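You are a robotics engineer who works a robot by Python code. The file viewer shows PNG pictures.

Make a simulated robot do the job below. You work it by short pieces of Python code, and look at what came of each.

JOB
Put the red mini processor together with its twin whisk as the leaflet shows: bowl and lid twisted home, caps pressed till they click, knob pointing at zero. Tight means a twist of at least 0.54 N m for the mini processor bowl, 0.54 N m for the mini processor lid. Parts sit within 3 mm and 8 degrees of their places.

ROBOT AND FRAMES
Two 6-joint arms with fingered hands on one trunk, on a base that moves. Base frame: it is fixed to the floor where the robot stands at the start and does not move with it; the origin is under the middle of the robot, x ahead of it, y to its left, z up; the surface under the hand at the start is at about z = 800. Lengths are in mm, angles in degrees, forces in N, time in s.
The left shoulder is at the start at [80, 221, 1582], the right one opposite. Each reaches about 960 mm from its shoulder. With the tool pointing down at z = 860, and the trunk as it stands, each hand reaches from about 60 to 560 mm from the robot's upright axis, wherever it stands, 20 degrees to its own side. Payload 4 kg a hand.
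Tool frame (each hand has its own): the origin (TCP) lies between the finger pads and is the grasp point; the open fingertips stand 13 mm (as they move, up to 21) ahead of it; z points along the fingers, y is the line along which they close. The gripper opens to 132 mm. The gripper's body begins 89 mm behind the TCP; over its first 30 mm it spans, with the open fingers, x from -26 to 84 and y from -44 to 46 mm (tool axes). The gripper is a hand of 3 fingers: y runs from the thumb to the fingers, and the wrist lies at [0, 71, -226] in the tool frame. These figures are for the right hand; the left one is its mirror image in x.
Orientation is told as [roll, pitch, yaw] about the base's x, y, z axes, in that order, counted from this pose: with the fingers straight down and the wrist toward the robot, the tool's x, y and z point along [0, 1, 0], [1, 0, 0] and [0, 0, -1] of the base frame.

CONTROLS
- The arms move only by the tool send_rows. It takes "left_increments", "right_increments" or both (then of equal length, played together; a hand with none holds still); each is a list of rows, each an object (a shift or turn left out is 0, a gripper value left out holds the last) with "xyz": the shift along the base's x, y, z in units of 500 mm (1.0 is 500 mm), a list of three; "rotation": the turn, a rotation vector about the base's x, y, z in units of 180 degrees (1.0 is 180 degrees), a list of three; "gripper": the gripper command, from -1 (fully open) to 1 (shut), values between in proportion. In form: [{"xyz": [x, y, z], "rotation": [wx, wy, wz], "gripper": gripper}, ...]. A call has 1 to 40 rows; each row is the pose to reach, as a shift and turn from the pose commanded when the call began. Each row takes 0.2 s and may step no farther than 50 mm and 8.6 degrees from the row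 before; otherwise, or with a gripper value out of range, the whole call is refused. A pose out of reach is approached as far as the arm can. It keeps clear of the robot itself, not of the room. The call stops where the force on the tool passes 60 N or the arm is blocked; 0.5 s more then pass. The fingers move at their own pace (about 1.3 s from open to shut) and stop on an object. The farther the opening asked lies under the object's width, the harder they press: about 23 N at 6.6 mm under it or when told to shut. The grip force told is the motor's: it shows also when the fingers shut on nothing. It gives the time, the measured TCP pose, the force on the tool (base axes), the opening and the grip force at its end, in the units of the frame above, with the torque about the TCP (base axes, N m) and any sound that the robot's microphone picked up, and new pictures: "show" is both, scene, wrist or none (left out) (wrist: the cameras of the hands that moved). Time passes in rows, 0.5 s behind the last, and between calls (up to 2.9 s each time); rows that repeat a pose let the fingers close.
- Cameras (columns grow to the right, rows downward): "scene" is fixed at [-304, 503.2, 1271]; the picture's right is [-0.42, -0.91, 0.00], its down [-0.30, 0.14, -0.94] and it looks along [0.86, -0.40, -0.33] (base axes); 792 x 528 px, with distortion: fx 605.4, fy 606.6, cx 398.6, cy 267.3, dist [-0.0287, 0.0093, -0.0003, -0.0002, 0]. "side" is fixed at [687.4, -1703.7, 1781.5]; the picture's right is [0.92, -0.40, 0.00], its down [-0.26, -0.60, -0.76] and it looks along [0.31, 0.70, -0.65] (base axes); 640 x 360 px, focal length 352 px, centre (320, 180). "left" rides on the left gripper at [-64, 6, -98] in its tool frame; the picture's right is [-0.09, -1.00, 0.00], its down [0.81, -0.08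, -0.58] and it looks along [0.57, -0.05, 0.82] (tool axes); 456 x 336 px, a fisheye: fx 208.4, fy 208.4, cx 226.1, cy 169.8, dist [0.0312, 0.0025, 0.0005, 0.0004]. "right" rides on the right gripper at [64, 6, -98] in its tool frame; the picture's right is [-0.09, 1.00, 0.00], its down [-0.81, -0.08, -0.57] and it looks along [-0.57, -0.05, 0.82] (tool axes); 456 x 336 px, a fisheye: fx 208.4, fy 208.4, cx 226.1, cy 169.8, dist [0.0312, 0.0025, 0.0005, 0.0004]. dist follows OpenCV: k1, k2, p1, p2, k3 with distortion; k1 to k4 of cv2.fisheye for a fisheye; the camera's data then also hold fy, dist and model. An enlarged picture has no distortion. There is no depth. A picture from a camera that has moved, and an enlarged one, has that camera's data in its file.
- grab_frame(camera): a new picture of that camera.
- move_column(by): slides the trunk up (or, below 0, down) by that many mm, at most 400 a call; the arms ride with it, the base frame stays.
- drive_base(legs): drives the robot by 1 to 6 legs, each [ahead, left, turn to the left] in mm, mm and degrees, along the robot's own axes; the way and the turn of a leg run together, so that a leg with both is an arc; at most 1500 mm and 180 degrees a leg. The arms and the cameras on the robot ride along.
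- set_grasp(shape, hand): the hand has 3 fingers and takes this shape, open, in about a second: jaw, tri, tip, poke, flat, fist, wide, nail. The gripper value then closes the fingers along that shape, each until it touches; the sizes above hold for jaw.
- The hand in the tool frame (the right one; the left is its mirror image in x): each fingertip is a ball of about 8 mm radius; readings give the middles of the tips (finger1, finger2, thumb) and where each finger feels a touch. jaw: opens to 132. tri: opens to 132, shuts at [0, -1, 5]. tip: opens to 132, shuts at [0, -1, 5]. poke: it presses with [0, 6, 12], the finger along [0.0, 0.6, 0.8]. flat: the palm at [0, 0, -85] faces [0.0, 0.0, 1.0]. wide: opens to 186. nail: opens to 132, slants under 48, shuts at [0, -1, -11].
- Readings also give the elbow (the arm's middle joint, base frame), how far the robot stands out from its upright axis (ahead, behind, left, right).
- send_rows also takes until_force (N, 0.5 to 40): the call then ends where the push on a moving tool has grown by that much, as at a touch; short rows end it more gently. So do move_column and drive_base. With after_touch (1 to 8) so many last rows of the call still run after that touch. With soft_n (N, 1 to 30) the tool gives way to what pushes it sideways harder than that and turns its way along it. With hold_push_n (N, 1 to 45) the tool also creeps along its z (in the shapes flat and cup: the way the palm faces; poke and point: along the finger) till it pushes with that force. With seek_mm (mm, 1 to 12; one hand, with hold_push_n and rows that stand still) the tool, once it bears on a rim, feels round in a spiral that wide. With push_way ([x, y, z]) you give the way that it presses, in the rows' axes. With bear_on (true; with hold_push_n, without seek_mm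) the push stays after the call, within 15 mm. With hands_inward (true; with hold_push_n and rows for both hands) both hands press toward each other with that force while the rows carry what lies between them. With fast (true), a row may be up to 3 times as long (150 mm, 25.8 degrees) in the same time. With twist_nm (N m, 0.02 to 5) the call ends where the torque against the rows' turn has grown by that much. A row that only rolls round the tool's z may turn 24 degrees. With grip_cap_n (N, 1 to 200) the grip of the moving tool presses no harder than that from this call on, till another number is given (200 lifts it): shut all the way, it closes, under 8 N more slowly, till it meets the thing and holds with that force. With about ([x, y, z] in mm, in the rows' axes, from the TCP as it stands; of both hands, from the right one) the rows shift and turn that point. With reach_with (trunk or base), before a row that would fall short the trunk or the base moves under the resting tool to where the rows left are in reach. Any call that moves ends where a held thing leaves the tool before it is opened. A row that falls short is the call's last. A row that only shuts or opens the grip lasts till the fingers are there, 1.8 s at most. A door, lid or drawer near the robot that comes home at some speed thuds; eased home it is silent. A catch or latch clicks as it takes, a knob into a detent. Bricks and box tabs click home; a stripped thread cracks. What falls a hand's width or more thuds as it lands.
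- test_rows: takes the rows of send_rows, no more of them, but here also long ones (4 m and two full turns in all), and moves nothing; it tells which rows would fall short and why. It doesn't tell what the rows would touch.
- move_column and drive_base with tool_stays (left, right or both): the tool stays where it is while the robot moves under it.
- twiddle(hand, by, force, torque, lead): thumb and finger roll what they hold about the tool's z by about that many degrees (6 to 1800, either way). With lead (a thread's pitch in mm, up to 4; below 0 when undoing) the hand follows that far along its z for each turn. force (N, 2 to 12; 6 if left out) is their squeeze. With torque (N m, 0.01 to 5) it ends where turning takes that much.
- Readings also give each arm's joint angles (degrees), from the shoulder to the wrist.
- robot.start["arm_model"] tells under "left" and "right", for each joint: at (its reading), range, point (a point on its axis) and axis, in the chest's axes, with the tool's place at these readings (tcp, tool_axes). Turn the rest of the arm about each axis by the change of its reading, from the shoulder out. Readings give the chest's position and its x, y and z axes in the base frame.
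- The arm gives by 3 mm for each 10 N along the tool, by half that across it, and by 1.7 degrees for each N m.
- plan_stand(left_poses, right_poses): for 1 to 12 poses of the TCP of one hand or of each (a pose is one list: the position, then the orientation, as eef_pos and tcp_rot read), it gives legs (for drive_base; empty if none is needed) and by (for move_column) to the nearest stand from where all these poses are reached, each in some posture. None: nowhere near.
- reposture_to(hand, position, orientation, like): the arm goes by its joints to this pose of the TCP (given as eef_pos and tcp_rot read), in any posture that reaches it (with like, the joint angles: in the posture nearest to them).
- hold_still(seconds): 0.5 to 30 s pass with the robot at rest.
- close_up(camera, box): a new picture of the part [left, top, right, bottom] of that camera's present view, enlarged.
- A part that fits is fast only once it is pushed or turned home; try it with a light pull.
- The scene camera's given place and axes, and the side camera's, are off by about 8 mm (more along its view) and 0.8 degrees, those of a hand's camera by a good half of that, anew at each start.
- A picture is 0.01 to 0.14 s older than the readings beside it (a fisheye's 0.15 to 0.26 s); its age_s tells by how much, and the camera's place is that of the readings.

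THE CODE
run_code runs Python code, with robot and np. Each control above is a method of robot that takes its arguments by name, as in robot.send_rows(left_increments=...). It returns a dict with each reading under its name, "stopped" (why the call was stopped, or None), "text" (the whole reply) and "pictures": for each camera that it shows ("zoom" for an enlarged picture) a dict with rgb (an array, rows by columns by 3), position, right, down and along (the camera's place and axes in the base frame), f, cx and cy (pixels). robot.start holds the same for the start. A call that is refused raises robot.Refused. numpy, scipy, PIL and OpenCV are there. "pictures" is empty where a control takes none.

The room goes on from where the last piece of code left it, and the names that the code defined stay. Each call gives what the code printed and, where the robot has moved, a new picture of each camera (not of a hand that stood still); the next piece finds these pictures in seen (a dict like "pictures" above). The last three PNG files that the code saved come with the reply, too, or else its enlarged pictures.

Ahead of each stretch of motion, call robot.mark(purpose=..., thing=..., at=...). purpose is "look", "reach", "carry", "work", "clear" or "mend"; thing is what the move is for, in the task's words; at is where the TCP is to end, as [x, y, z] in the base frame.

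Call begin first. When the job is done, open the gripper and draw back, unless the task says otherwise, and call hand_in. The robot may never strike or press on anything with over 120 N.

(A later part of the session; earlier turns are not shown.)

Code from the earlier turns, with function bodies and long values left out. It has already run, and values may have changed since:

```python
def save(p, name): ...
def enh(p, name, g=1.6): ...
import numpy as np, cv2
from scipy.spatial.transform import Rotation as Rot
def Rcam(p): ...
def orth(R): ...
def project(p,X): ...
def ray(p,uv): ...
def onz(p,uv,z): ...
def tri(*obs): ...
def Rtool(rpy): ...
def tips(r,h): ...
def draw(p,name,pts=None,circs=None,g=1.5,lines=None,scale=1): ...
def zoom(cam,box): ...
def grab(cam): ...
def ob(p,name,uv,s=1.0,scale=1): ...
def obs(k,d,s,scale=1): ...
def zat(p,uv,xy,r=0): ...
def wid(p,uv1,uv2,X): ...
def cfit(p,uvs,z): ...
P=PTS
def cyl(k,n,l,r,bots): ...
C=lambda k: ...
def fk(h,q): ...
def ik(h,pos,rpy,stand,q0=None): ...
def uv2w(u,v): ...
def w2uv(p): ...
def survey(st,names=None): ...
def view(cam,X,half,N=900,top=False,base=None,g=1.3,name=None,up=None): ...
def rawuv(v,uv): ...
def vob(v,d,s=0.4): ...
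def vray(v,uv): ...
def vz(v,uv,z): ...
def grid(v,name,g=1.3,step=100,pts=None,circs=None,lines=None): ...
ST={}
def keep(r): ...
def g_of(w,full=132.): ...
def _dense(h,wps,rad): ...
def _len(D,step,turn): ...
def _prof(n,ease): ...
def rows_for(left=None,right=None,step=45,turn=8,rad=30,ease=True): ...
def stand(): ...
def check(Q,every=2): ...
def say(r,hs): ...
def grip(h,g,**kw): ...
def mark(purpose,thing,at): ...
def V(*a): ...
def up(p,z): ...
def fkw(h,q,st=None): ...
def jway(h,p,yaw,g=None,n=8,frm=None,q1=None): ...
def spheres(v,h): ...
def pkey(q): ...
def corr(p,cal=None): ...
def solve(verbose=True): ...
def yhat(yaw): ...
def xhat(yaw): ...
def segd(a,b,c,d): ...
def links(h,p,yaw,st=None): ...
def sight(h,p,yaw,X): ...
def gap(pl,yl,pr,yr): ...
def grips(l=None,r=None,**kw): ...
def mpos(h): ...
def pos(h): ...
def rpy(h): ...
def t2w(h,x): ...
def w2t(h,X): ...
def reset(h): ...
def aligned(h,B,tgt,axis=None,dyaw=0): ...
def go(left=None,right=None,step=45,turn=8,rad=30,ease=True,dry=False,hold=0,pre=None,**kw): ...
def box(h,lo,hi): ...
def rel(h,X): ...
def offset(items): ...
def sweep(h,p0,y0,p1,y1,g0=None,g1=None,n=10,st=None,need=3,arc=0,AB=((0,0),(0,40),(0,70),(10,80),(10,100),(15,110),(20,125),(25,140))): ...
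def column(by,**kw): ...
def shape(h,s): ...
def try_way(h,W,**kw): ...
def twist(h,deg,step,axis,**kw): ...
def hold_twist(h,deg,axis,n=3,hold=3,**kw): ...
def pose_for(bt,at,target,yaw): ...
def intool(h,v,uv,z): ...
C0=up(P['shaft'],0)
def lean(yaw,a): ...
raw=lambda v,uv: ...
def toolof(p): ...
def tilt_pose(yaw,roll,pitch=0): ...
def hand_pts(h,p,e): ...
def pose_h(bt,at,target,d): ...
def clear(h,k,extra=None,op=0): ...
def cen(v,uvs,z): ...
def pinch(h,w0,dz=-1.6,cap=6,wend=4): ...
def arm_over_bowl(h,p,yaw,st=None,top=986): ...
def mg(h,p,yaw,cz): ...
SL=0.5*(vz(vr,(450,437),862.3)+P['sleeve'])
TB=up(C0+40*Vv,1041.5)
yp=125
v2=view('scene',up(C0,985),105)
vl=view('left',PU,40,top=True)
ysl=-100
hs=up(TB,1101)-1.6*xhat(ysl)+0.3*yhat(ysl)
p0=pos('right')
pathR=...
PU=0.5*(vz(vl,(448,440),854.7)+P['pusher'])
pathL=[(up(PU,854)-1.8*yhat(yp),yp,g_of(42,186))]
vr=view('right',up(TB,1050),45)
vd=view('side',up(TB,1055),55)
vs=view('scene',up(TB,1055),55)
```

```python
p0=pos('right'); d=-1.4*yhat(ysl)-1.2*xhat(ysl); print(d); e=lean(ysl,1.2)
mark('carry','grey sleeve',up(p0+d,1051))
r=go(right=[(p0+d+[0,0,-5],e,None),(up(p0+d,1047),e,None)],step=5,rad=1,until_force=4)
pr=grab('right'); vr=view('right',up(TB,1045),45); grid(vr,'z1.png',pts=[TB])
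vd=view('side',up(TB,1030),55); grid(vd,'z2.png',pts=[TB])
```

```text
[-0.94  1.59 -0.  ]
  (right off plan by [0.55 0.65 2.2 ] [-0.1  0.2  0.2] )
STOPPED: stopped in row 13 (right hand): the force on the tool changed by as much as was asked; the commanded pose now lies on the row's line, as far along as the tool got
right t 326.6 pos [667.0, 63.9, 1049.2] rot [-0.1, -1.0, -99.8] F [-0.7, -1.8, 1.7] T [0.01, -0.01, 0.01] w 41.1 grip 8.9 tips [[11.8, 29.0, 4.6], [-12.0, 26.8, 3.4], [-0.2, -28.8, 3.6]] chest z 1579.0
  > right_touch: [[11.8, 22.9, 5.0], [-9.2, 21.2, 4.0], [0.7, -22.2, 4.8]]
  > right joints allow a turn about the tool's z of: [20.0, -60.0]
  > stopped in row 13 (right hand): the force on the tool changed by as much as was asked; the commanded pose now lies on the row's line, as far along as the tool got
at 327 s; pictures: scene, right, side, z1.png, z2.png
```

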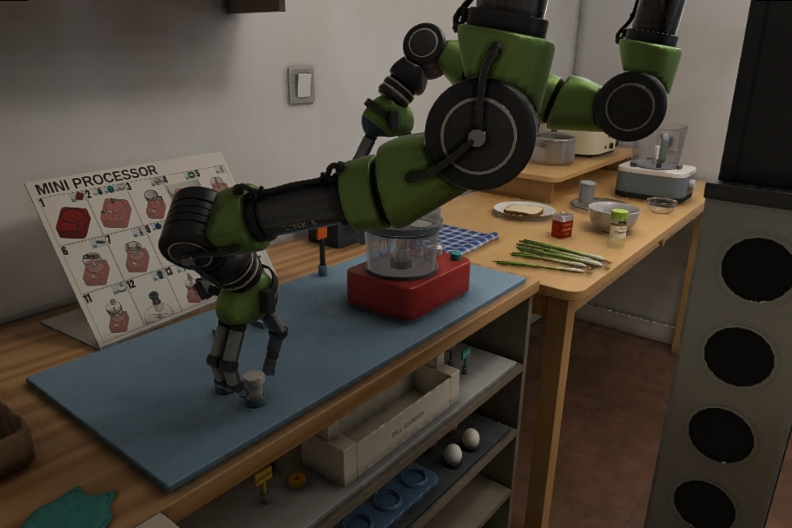

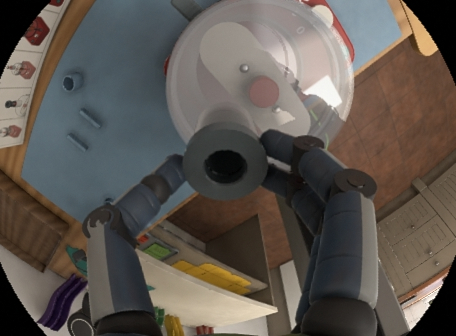

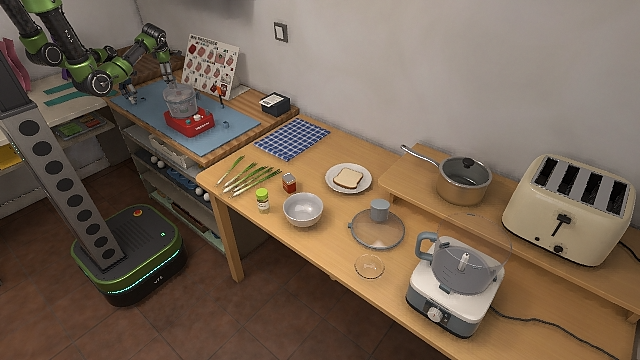

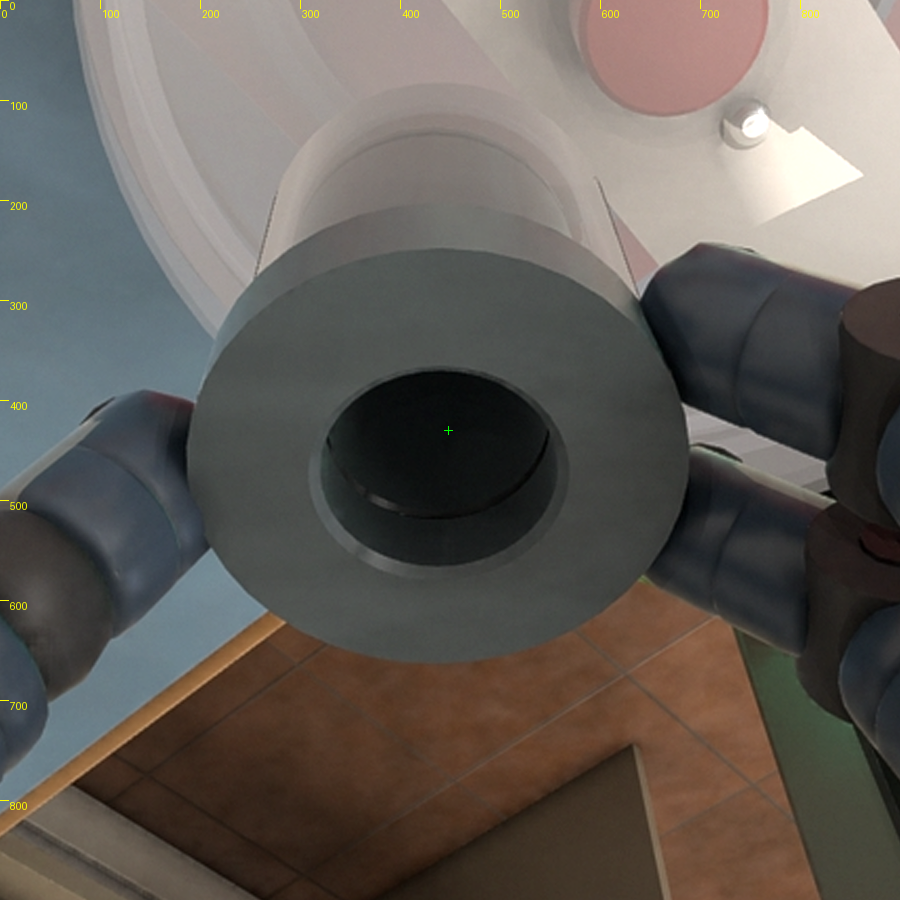

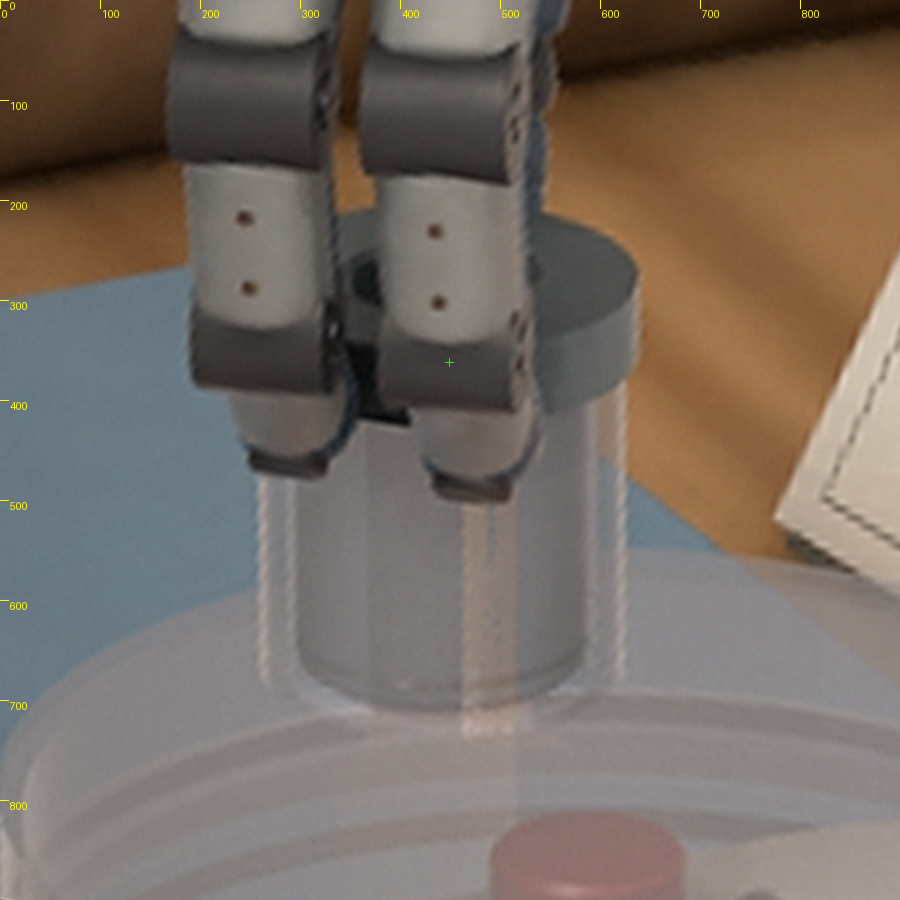

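```python
pl=grab('left'); vl=view('left',PU,40,top=True); grid(vl,'z1.png',pts=[PU,up(pos('left'),854.7)])
SP=P['spat']
vd=view('side',up(SP,885),75); grid(vd,'z2.png',pts=[SP,up(SP,893),up(SP,833)])
vr=view('right',up(SP,890),75); grid(vr,'z3.png',pts=[SP,up(SP,893),up(SP,833)])
for y in (-160,-156,-153,-150,-147): print(y,[mg('right',up(SP,z),y,1579) for z in (925,935,960,990,1020)])
for y in (-70,-66,-63,-60): print(y,[mg('right',up(P['holder'],z),y,1579) for z in (1000,1020,1040,1060)])
```

```text
-160 [24, 23, 19, 16, 14]
-156 [17, 15, 12, 10, 9]
-153 [11, 9, 7, 5, 4]
-150 [4, 3, 2, 1, 0]
-147 [-3, -4, -6, -8, -9]
-70 [18, 15, 13, 10]
-66 [16, 13, 11, 8]
-63 [14, 11, 9, 6]
-60 [12, 10, 7, 5]
at 327 s; pictures: z1.png, z2.png, z3.png
```

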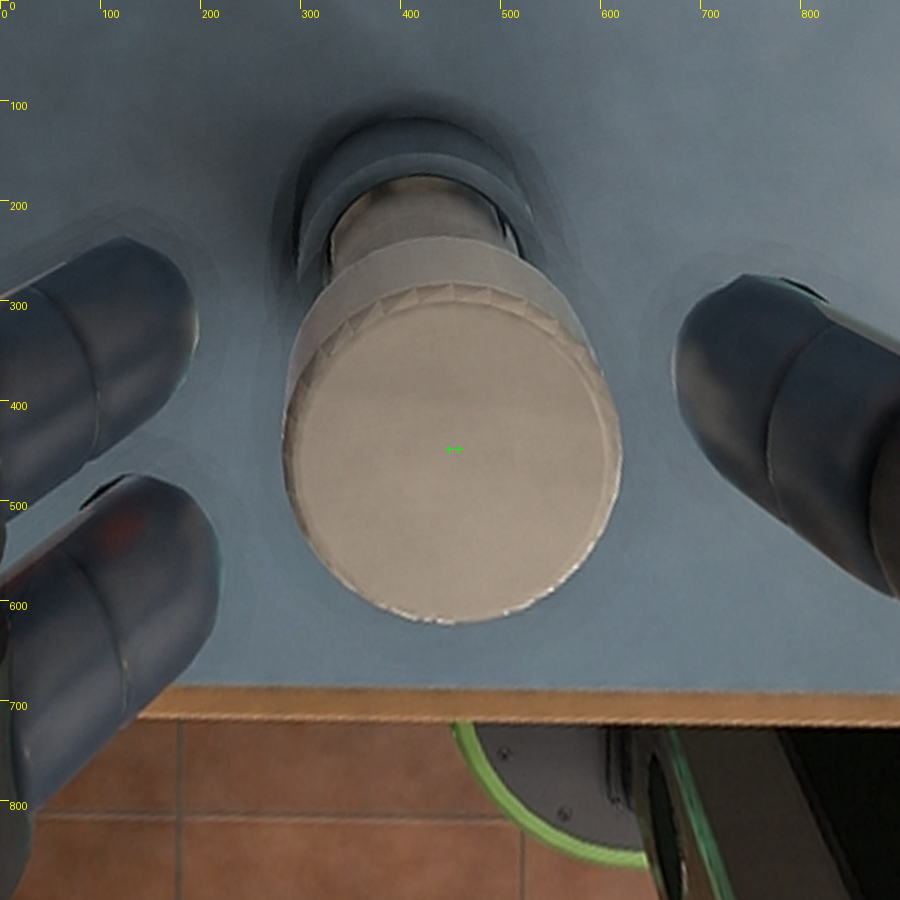

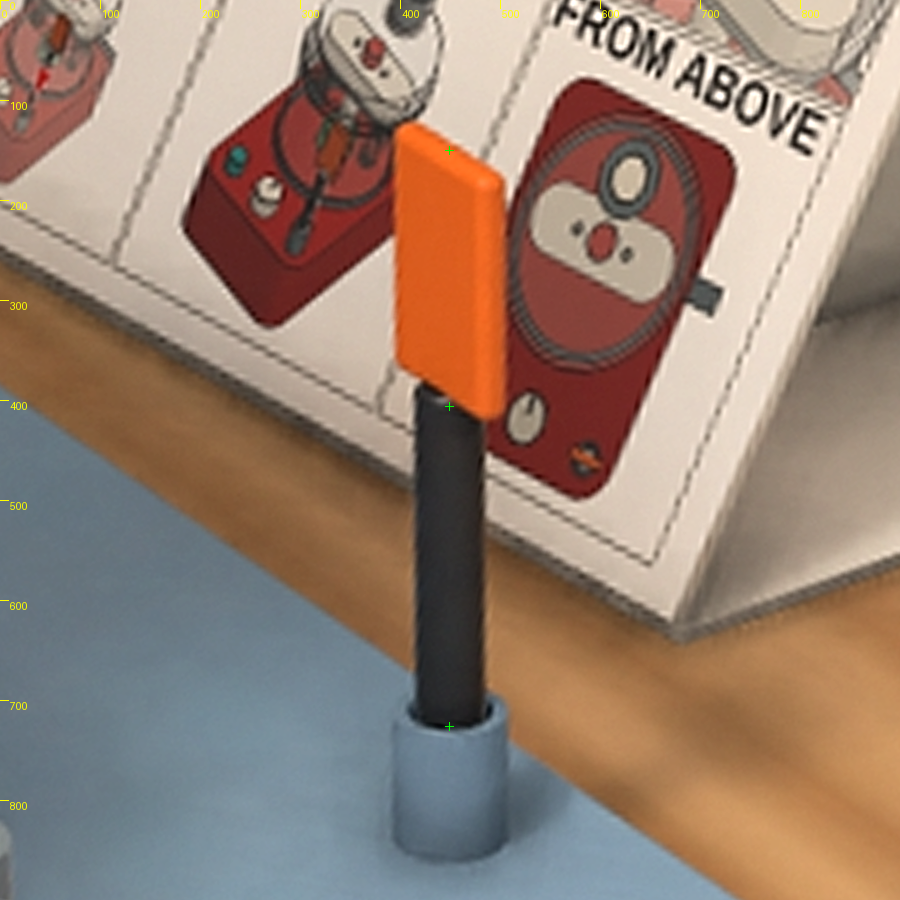

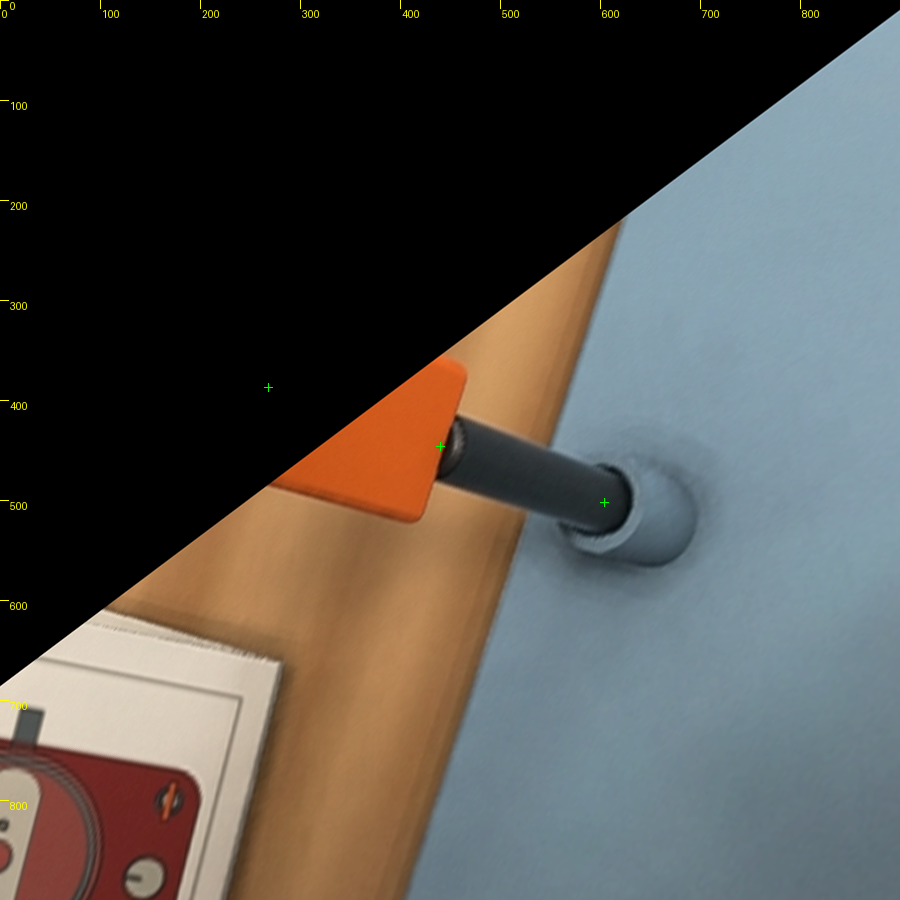

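```python
q0=np.array(ST['right_joint angles'])
for y in (-138,-134,-130,-126,-120,-110): print(y,[mg('right',up(SP,z),y,1579) for z in (926,960,990,1030)])
ysp=-130
p0=pos('right'); e0=rpy('right')
pathR=[(up(p0,1082),[0,0,-100],g_of(62)),(V(760,86,1082),-110,g_of(50)),(up(SP,1000)+[-12,-3,0],ysp+3,g_of(40)),(up(SP,968),ysp,g_of(40))]
pathL=[(pos('left'),rpy('left'),g_of(16,186))]
go(right=pathR,pre={'right':(g_of(62),0)},dry=True,rad=20)
rows,Q=rows_for(None,pathR,rad=20)
for k in Q['right']: print(np.round(k[:7],1),clear('right',k,op=(1-k[6])*33)['spat'])
```

```text
-138 [6, 3, 2, 1]
-134 [15, 10, 8, 7]
-130 [23, 17, 15, 12]
-126 [23, 24, 20, 18]
-120 [19, 33, 29, 25]
-110 [-3, 35, 42, 38]
right rows 8 joint margins [29, 25, 20, 17, 16] end q [ -7.  34.   0.  45.  16. -42. 156.]
every row is in reach
right 
[ 667.    63.9 1062.8   -0.1   -0.6  -99.9    0.3] 226
[ 687.7   68.8 1082.     0.     0.  -102.2    0.1] 216
[ 727.7   78.3 1082.     0.     0.  -106.5    0.2] 184
[ 766.8   87.8 1076.1    0.     0.  -111.1    0.3] 153
[ 800.    96.3 1053.5    0.     0.  -115.9    0.3] 116
[ 832.8  104.8 1030.2    0.     0.  -120.7    0.3] 84
[ 865.3  113.2 1006.5    0.     0.  -125.6    0.4] 61
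[ 882.1  117.4  981.4    0.     0.  -128.7    0.4] 43
[ 887.1  118.7  968.     0.     0.  -130.     0.4] 32
at 327 s; pictures: scene, side
```

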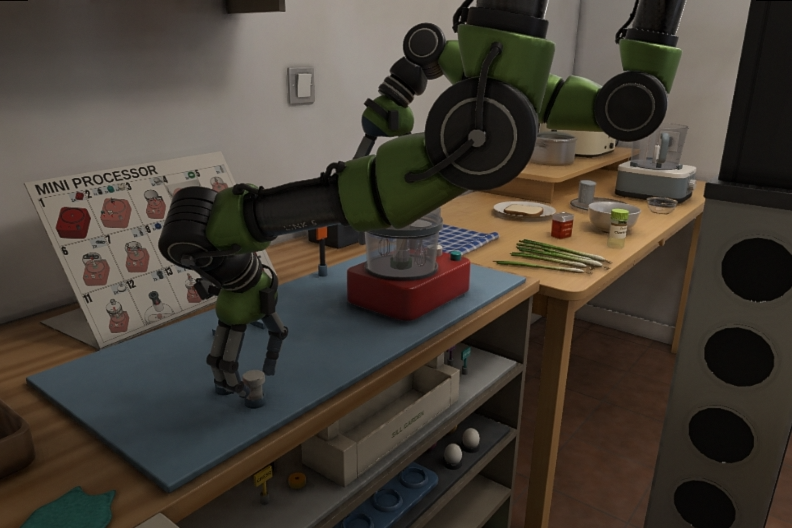

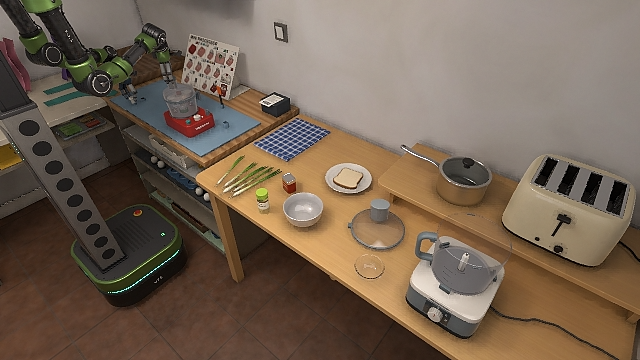

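```python
ysp=-134
pathR=[(up(p0,1084),[0,0,-100],g_of(62)),(V(760,86,1084),-111,g_of(50)),(up(SP,1000)+[-12,-3,0],ysp+3,g_of(40)),(up(SP,968),ysp,g_of(40))]
pl0=pos('left')+0.8*xhat(yp)-1.0*yhat(yp)
pathL=[(pl0,[0,0,124.5],g_of(12,186))]
mark('reach','spatula',up(SP,968))
r=go(left=pathL,right=pathR,pre={'right':(g_of(62),0)},rad=20,grip_cap_n=8)
pr=grab('right'); vr=view('right',SP,40,top=True); grid(vr,'z1.png',pts=[SP,up(pos('right'),939.8)])
pl=grab('left'); vl=view('left',PU,40,top=True); grid(vl,'z2.png',pts=[PU,up(pos('left'),854.7)])
vd=view('side',up(TB,1020),70); grid(vd,'z3.png',pts=[TB])
```

```text
(left est [436.99 366.85 854.22] meas-plan [-1.21  0.84  0.43] [-0.2 -0.1 -0.4] )
  (right est [886.47 118.44 967.72] meas-plan [-1.8  -0.68 -0.8 ] [ 0.   0.  -0.3] )
left t 330.3 pos [436.2, 367.4, 854.5] rot [-0.2, -0.1, 124.1] F [-0.1, -0.1, -0.2] T [0.0, 0.0, -0.01] w 23.3 grip 6.6 tips [[-12.5, 18.6, 4.8], [12.0, 19.2, 4.9], [0.1, -19.8, 4.1]] chest z 1578.9
right t 330.3 pos [885.3, 118.0, 967.2] rot [0.0, 0.0, -134.3] F [0.0, -0.8, -0.8] T [0.0, 0.07, -0.02] w 40.5 grip 0.1 tips [[11.6, 27.9, 5.4], [-12.4, 27.8, 4.7], [-0.2, -28.8, 3.6]] chest z 1578.9
  > left_touch: [[-8.5, 14.1, 4.7], [8.3, 13.9, 5.1], [-0.1, -13.3, 3.9]]
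  > left joints allow a turn about the tool's z of: [260.0, -90.0]
  > right joints allow a turn about the tool's z of: [0.0, -50.0]
at 330 s; pictures: scene, right, left, side, z1.png, z2.png, z3.png
```

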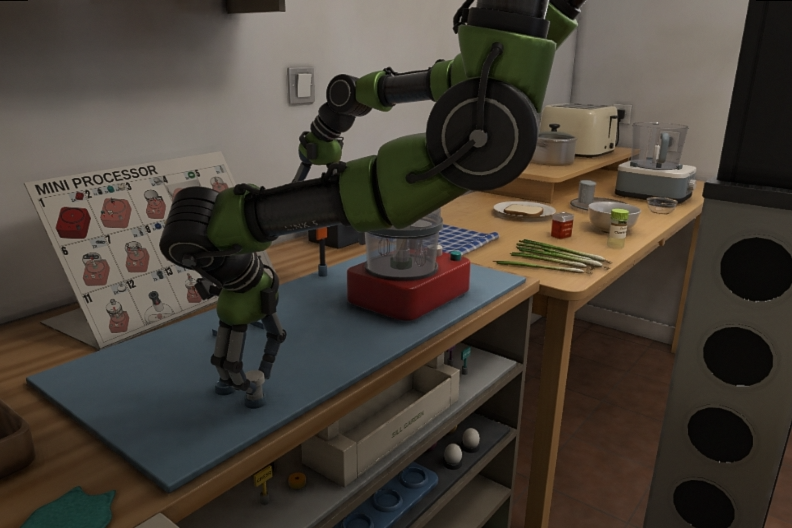

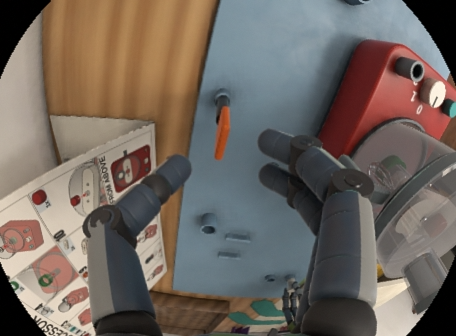

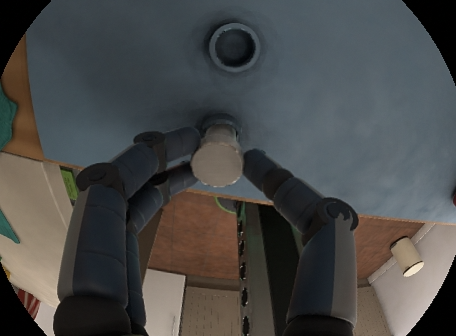

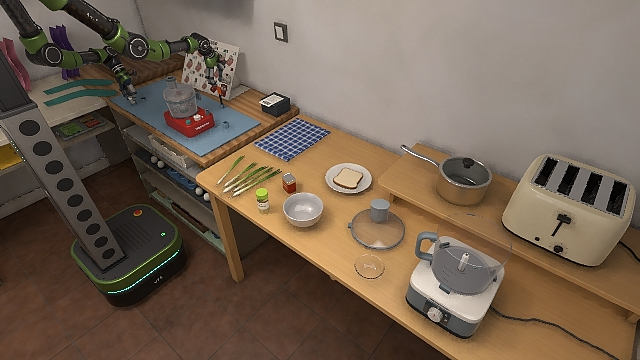

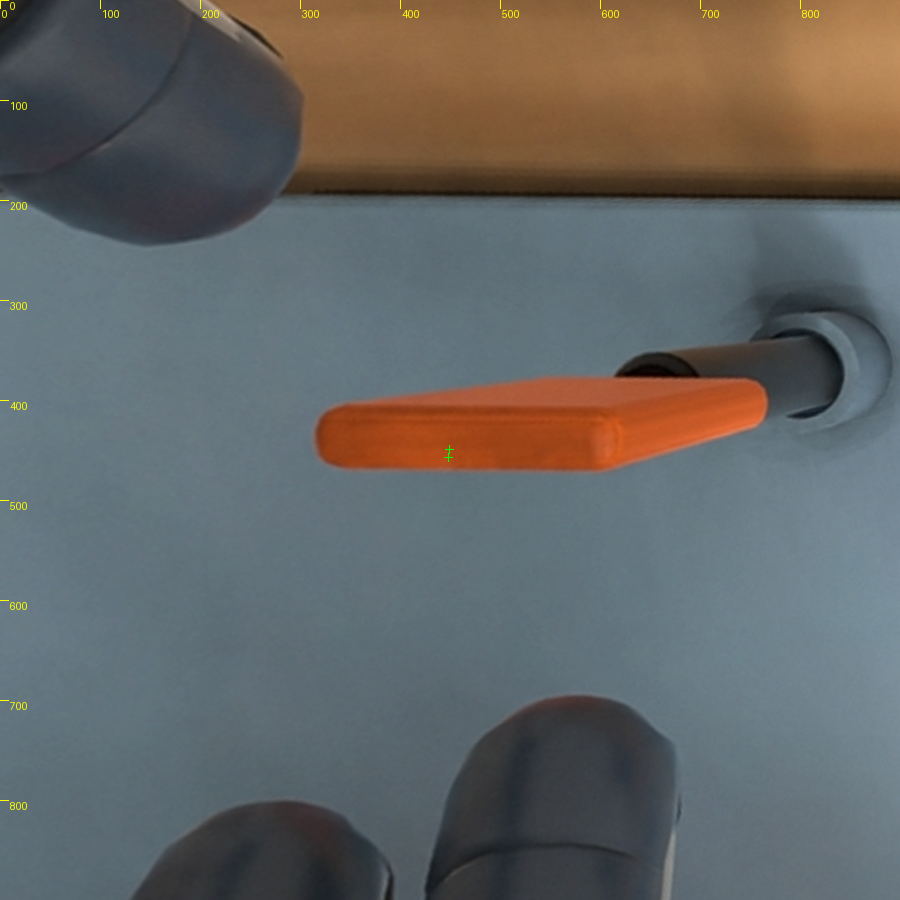

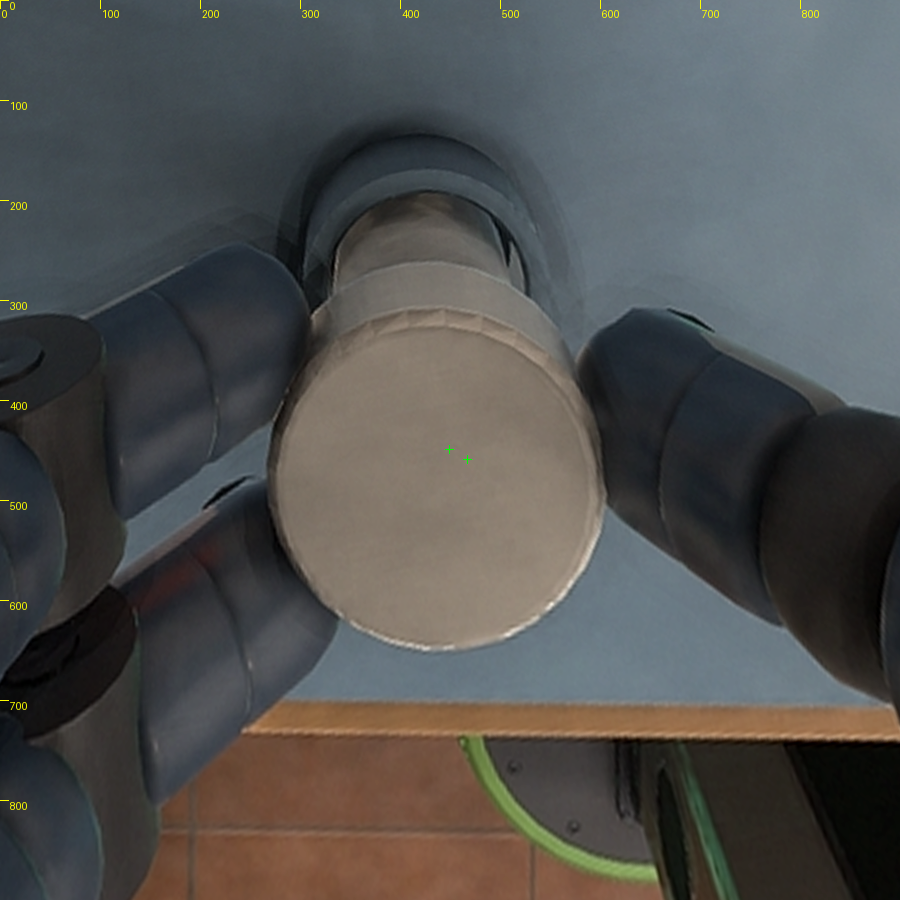

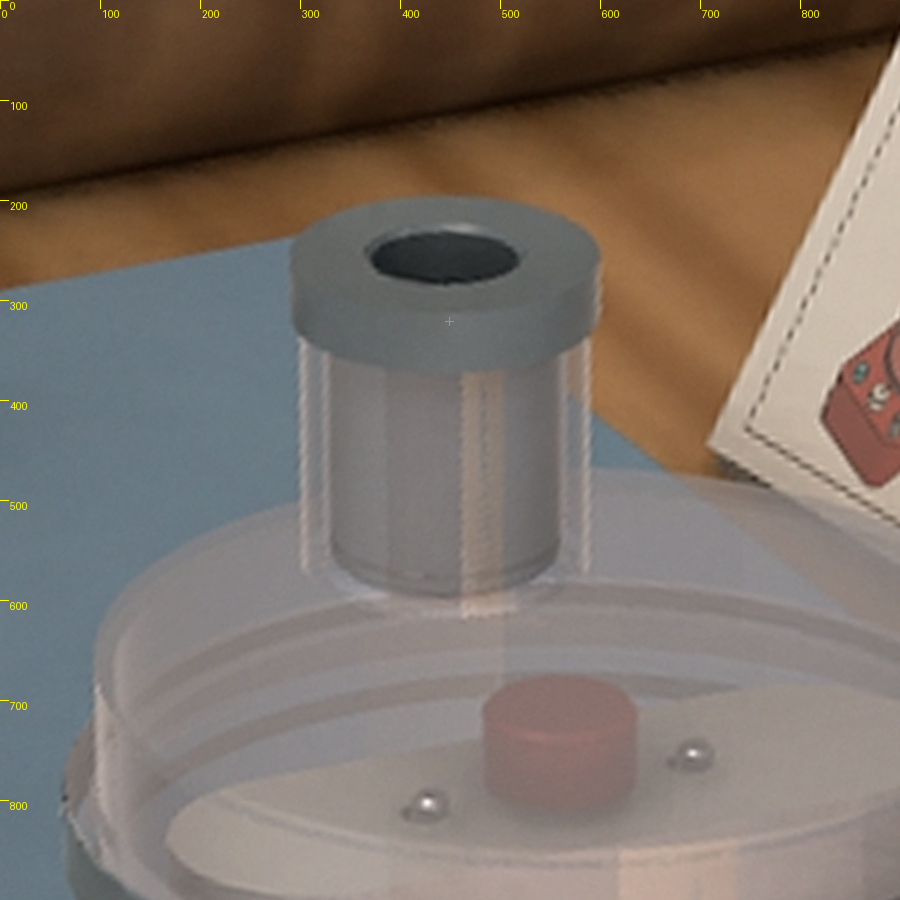

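```python
SPt=0.6*vz(vr,(468,437),939.8)+0.4*SP; print(SPt)
TS=up(TB,1051.5)+V(-0.6,0.8,0)
hp=up(TS,1101)-1.6*yhat(yp)-0.8*xhat(yp)
p0=pos('left')
pathL=[(p0+[0,0,45],124.5,None),(V(540,270,1010),124.5,None),(V(640,115,1110),124.5,None),(up(hp,1110)+[-4,8,0],124.5,None),(hp,124.5,None)]
pathR=[(up(SPt,926),ysp,g_of(28))]
print(gap(hp,124.5,up(SPt,926),ysp))
go(left=pathL,right=pathR,dry=True,rad=20)
mark('carry','white pusher',hp)
r=go(left=pathL,right=pathR,step=40,rad=20)
pl=grab('left'); vl=view('left',up(TS,1065),40); grid(vl,'z1.png',pts=[TS])
vd=view('side',up(TS,1070),50); grid(vd,'z2.png',pts=[TS])
vs=view('scene',up(TS,1070),50); grid(vs,'z3.png',pts=[TS])
```

```text
[888.15 118.1  939.78]
-9
left rows 13 joint margins [23, 20, 20, 21, 22, 24, 28, 28] end q [-30.  15.   0.  97.  31. -87. 133.]
right rows 13 joint margins [10, 10, 11, 12, 13, 14, 15, 15] end q [ -7.  40.   0.  27.  16. -29. 157.]
every row is in reach
left 
  (left est [ 669.61   60.98 1101.25] meas-plan [ 0.14 -0.89  0.7 ] [-0.2 -0.1 -0.4] )
  (right est [887.85 118.17 926.07] meas-plan [-0.85  0.2   0.2 ] [ 0.  -0.1 -0.3] )
left t 334.4 pos [669.7, 60.4, 1101.7] rot [-0.2, -0.1, 124.1] F [0.6, -0.1, -0.4] T [0.01, 0.0, -0.02] w 22.6 grip 7.4 tips [[-12.5, 18.6, 4.8], [12.0, 19.2, 4.9], [0.1, -19.8, 4.1]] chest z 1578.3
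right t 334.4 pos [887.3, 118.3, 926.2] rot [0.0, -0.1, -134.3] F [-0.1, 0.2, -1.0] T [0.0, 0.01, -0.02] w 28.1 grip 0.0 tips [[12.1, 21.7, 5.3], [-11.4, 22.5, 4.8], [0.4, -22.9, 3.5]] chest z 1578.3
  > left_touch: [[-9.8, 13.1, 5.0], [7.5, 13.6, 5.4], [-0.3, -12.5, 3.7]]
  > left joints allow a turn about the tool's z of: [40.0, -40.0]
  > right joints allow a turn about the tool's z of: [0.0, -20.0]
at 334 s; pictures: scene, right, left, side, z1.png, z2.png, z3.png
```

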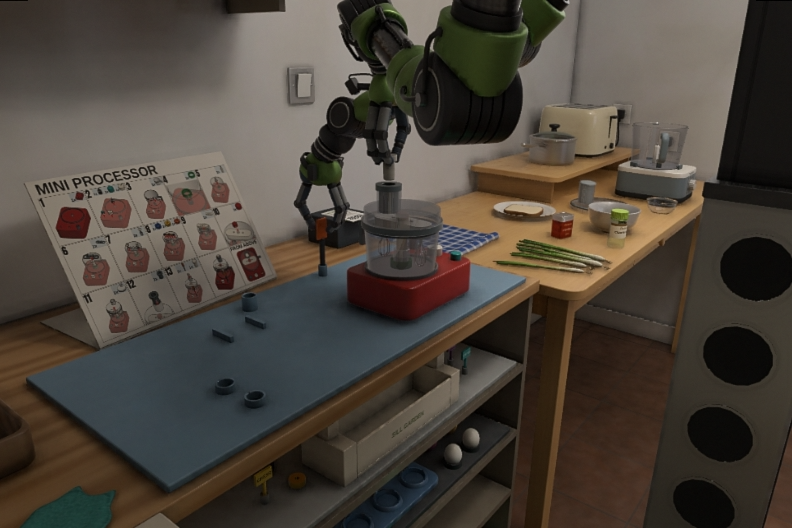

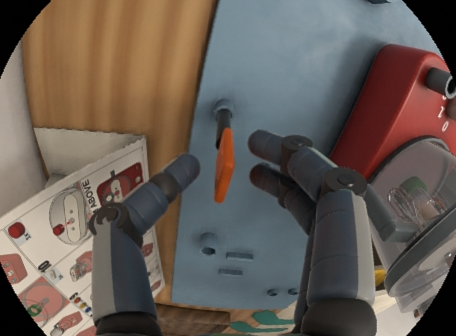

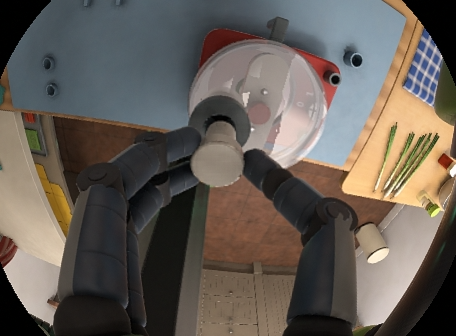

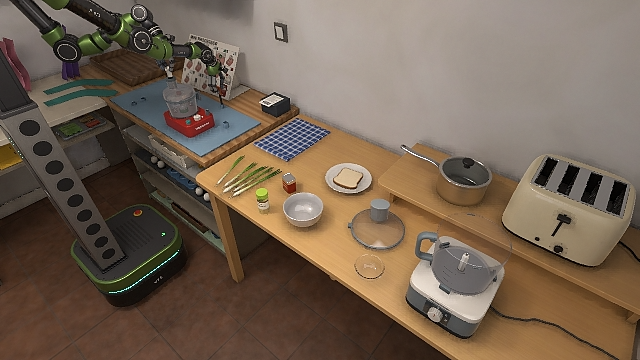

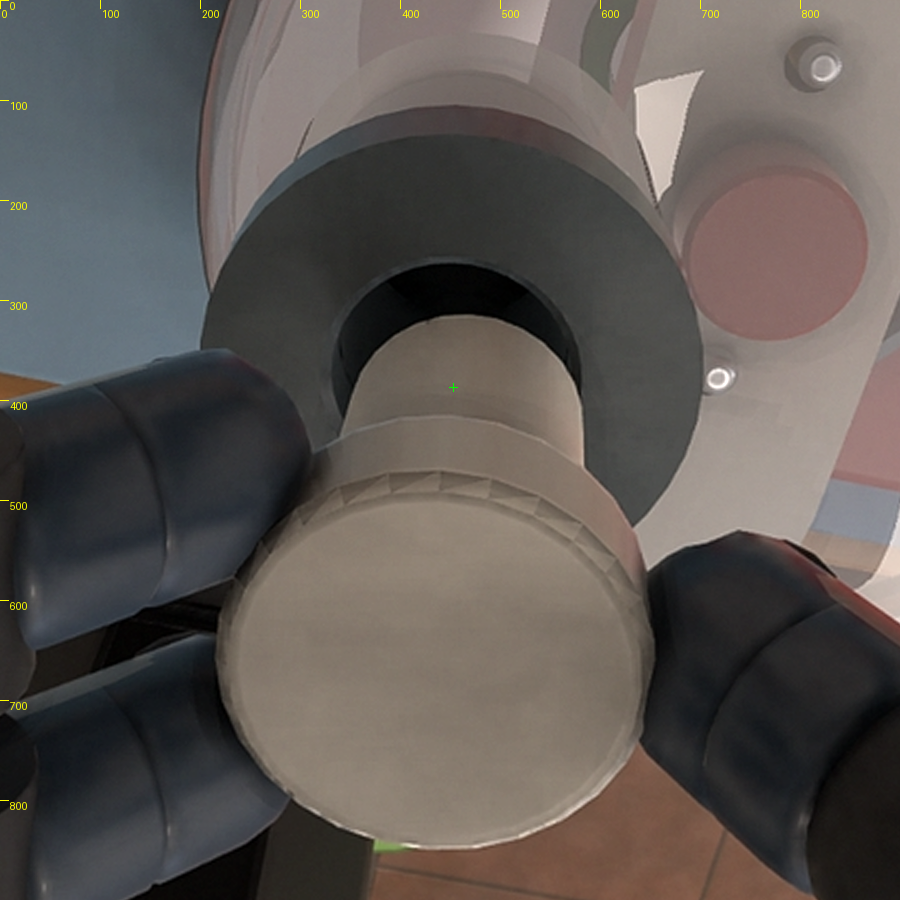

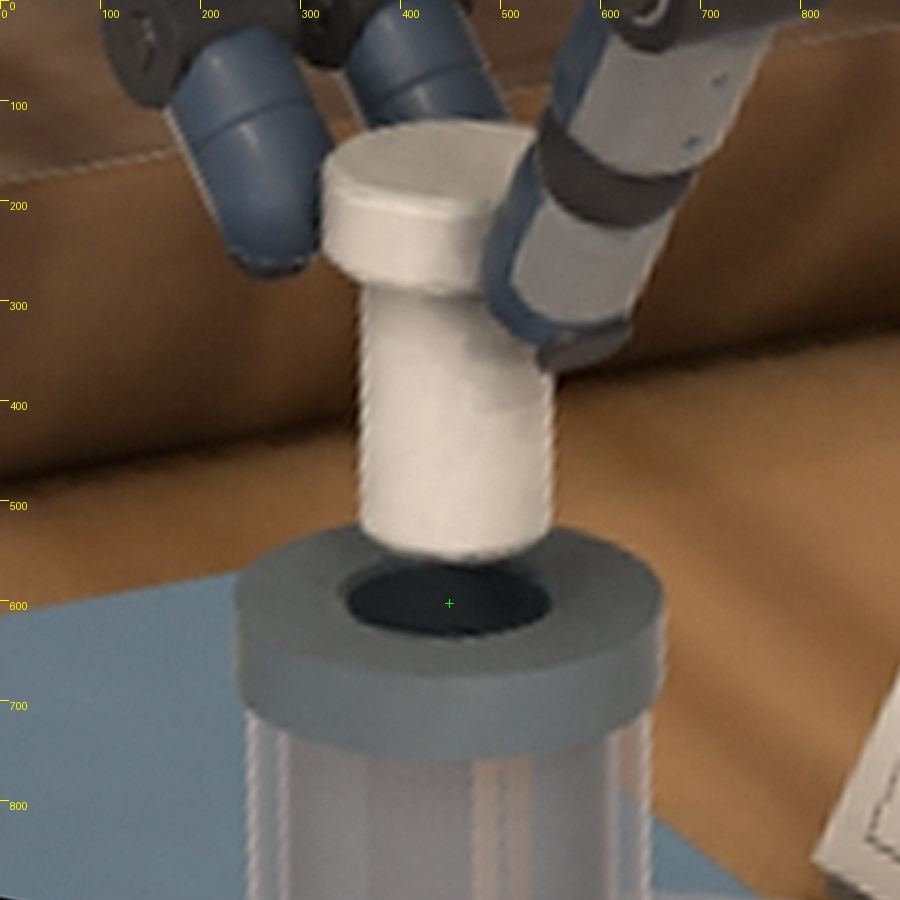

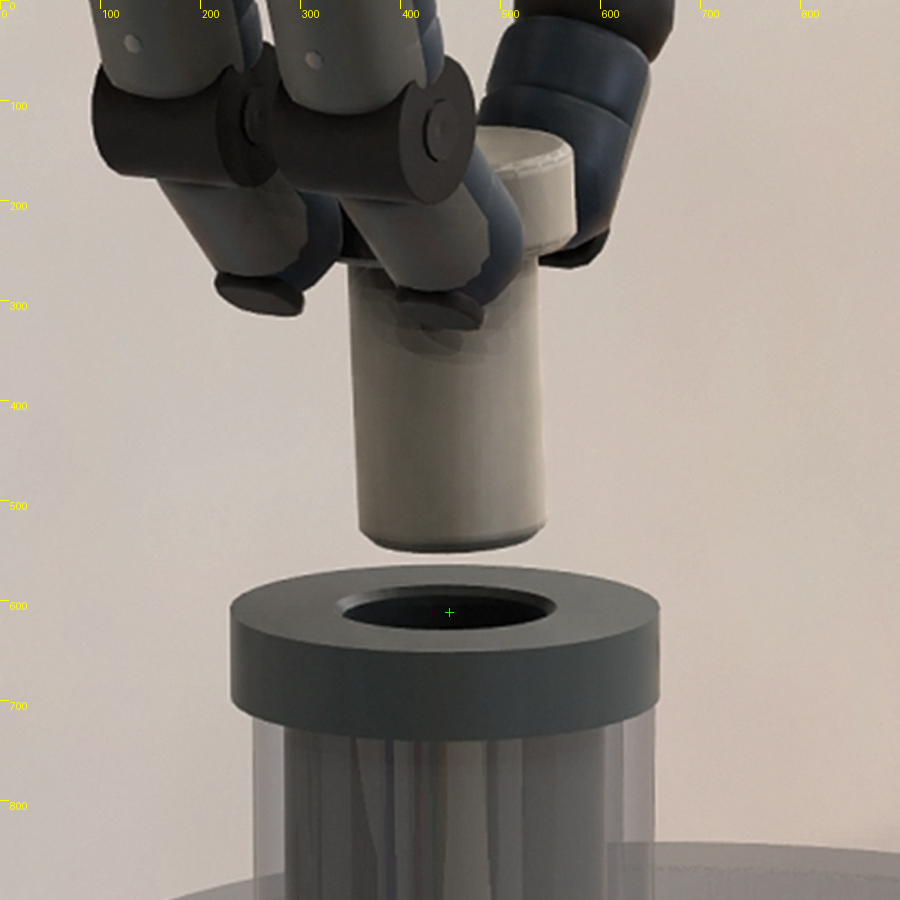

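```python
el=np.array(ST['right_elbow']); wr=t2w('right',[0,71,-226]); print(el,wr,ST['right_joint angles'])
def segd(X,a,b):
    t=np.clip(((X-a)@(b-a))/((b-a)@(b-a)),0,1); return np.linalg.norm(X-a-t[:,None]*(b-a),axis=1)
for dz in (0,-20,-42):
    X=hand_pts('left',pos('left')+[0,0,dz],rpy('left')); dd=segd(X,el,wr); i=dd.argmin(); print(dz,dd.min().round(),w2t('left',X[i]-[0,0,dz]))
va=view('side',V(720,30,1190),170); grid(va,'z1.png',pts=[el,wr])
vb=view('scene',V(720,30,1190),170); grid(vb,'z2.png',pts=[el,wr])
d=offset([(vs,(452,535),(446,608),0.3,TS),(vd,(456,525),(449,600),0.5,TS),(vl,(467,420),(456,370),0.5,TS)])
```

```text
[ 578.8 -109.4 1301.7] [ 837.99   67.77 1152.32] [-7.0, 36.7, 0.0, 34.1, 13.9, -32.1, 159.4]
0 45.0 [  -0.71  -43.34 -114.59]
-20 45.0 [  -0.76  -43.31 -139.59]
-42 46.0 [ -26.76  -43.19 -139.53]
shift [-0.77  1.08] residuals [-0.01 -0.02 -0.02]
at 334 s; pictures: z1.png, z2.png
```

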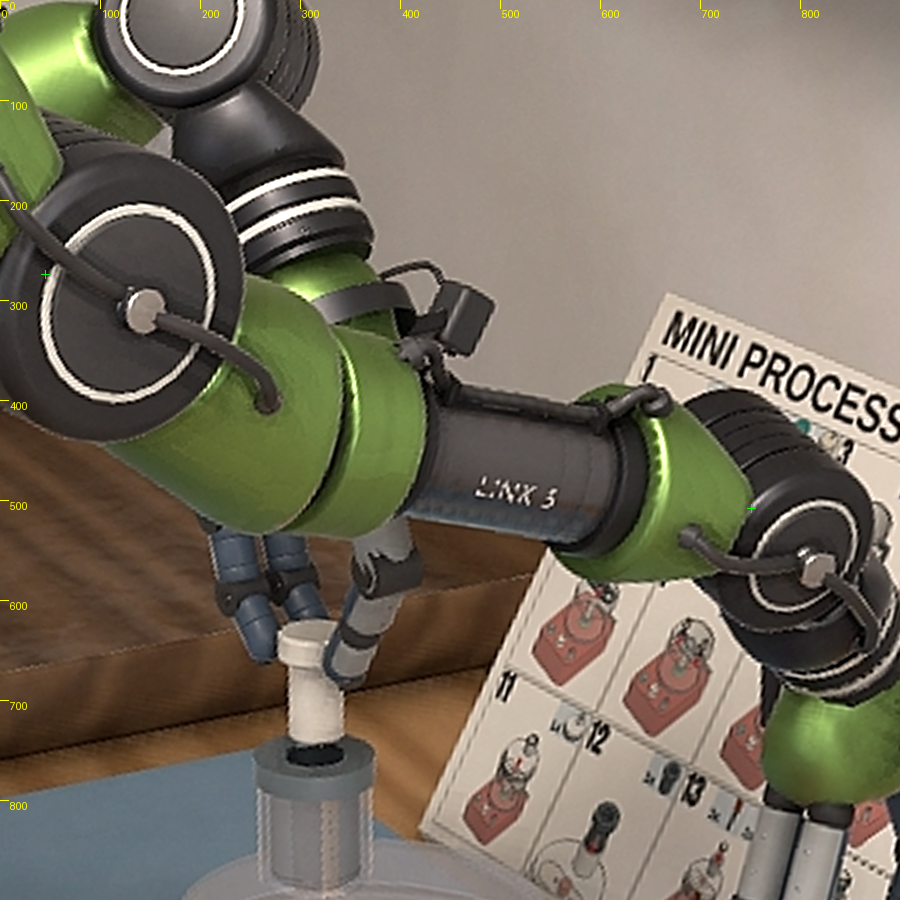

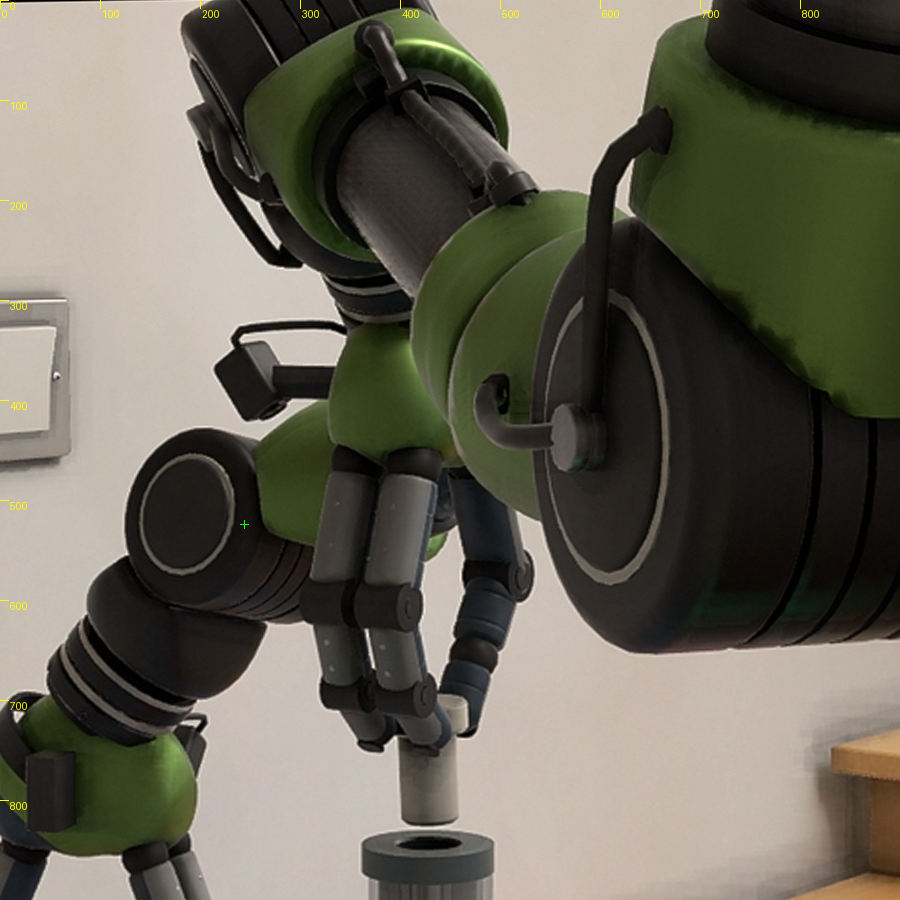

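```python
p0=pos('left'); d=V(-0.55,-0.7,0)
e=(Rot.from_rotvec(np.radians([2.5,0.3,0]))*Rot.from_euler('xyz',rpy('left'),degrees=True)).as_euler('xyz',degrees=True); print(e)
mark('carry','white pusher',up(p0+d,1061))
r=go(left=[(p0+d+[0,0,-4],e,None),(up(p0+d,1056),e,None)],step=5,rad=1,until_force=5)
pl=grab('left'); vl=view('left',up(TS,1055),40); grid(vl,'z1.png',pts=[TS])
vd=view('side',up(TS,1050),50); grid(vd,'z2.png',pts=[TS])
vs=view('scene',up(TS,1050),50); grid(vs,'z3.png',pts=[TS])
```

```text
[ -1.23  -2.27 124.38]
left rows 11 joint margins [28, 29, 31, 32, 33, 34, 34] end q [-31.  14.   0.  92.  29. -81. 130.]
Traceback (most recent call last):
  File "code221", line 4, in <module>
    r=go(left=[(p0+d+[0,0,-4],e,None),(up(p0+d,1056),e,None)],step=5,rad=1,until_force=5)
RuntimeError: left hand would fall short: row 2, 3, 4, 5, 6, 7, 8, 9, 10, 11 (row 2: the arm would meet the other arm; short by 5.0 mm and 1.0 degrees; another posture of the arm reaches the last pose; with reach_with the robot looks for a place from which the rows are in reach)
left
at 334 s; pictures: scene, side
```

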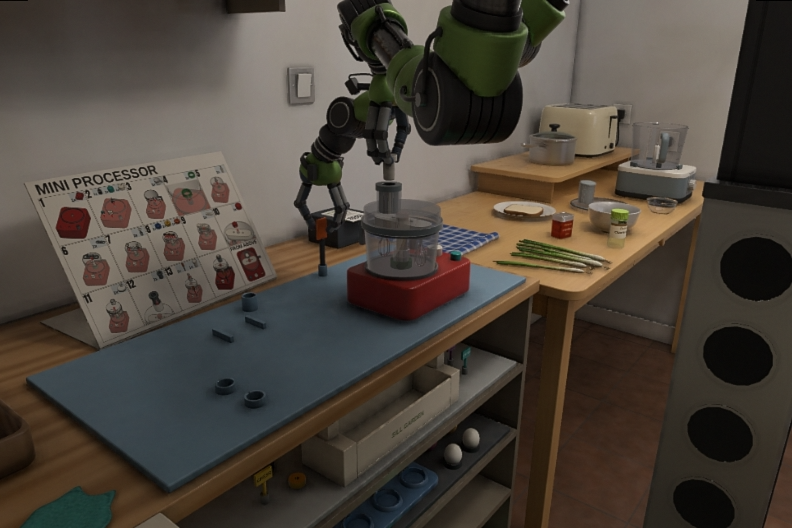

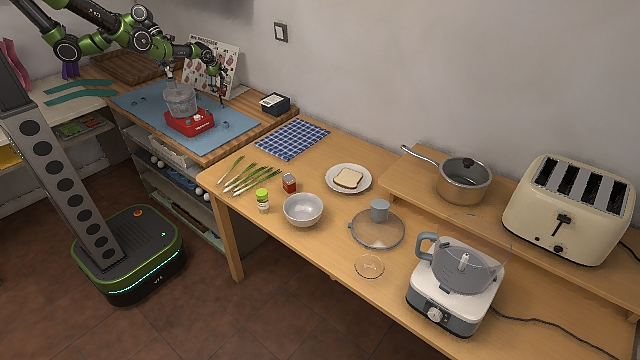

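```python
HO=P['holder']; yh=26.8-90
p0=pos('right')
pathR=[(p0+[0,0,32],-126,None),(p0+[-14,-32,85],-108,None),(up(HO,1034)+[14,18,0],yh-8,None),(up(HO,1028),yh,None)]
go(right=pathR,dry=True,rad=15)
pr=grab('right'); vr=view('right',up(SPt,921.5),30,top=True); grid(vr,'z1.png',pts=[up(pos('right'),921.5)])
```

```text
right rows 11 joint margins [19, 35, 45, 31, 16, 10, 10] end q [  10.   15.    0.   86.   41. -105.   90.]
every row is in reach
right
at 334 s; pictures: scene, side, z1.png
```

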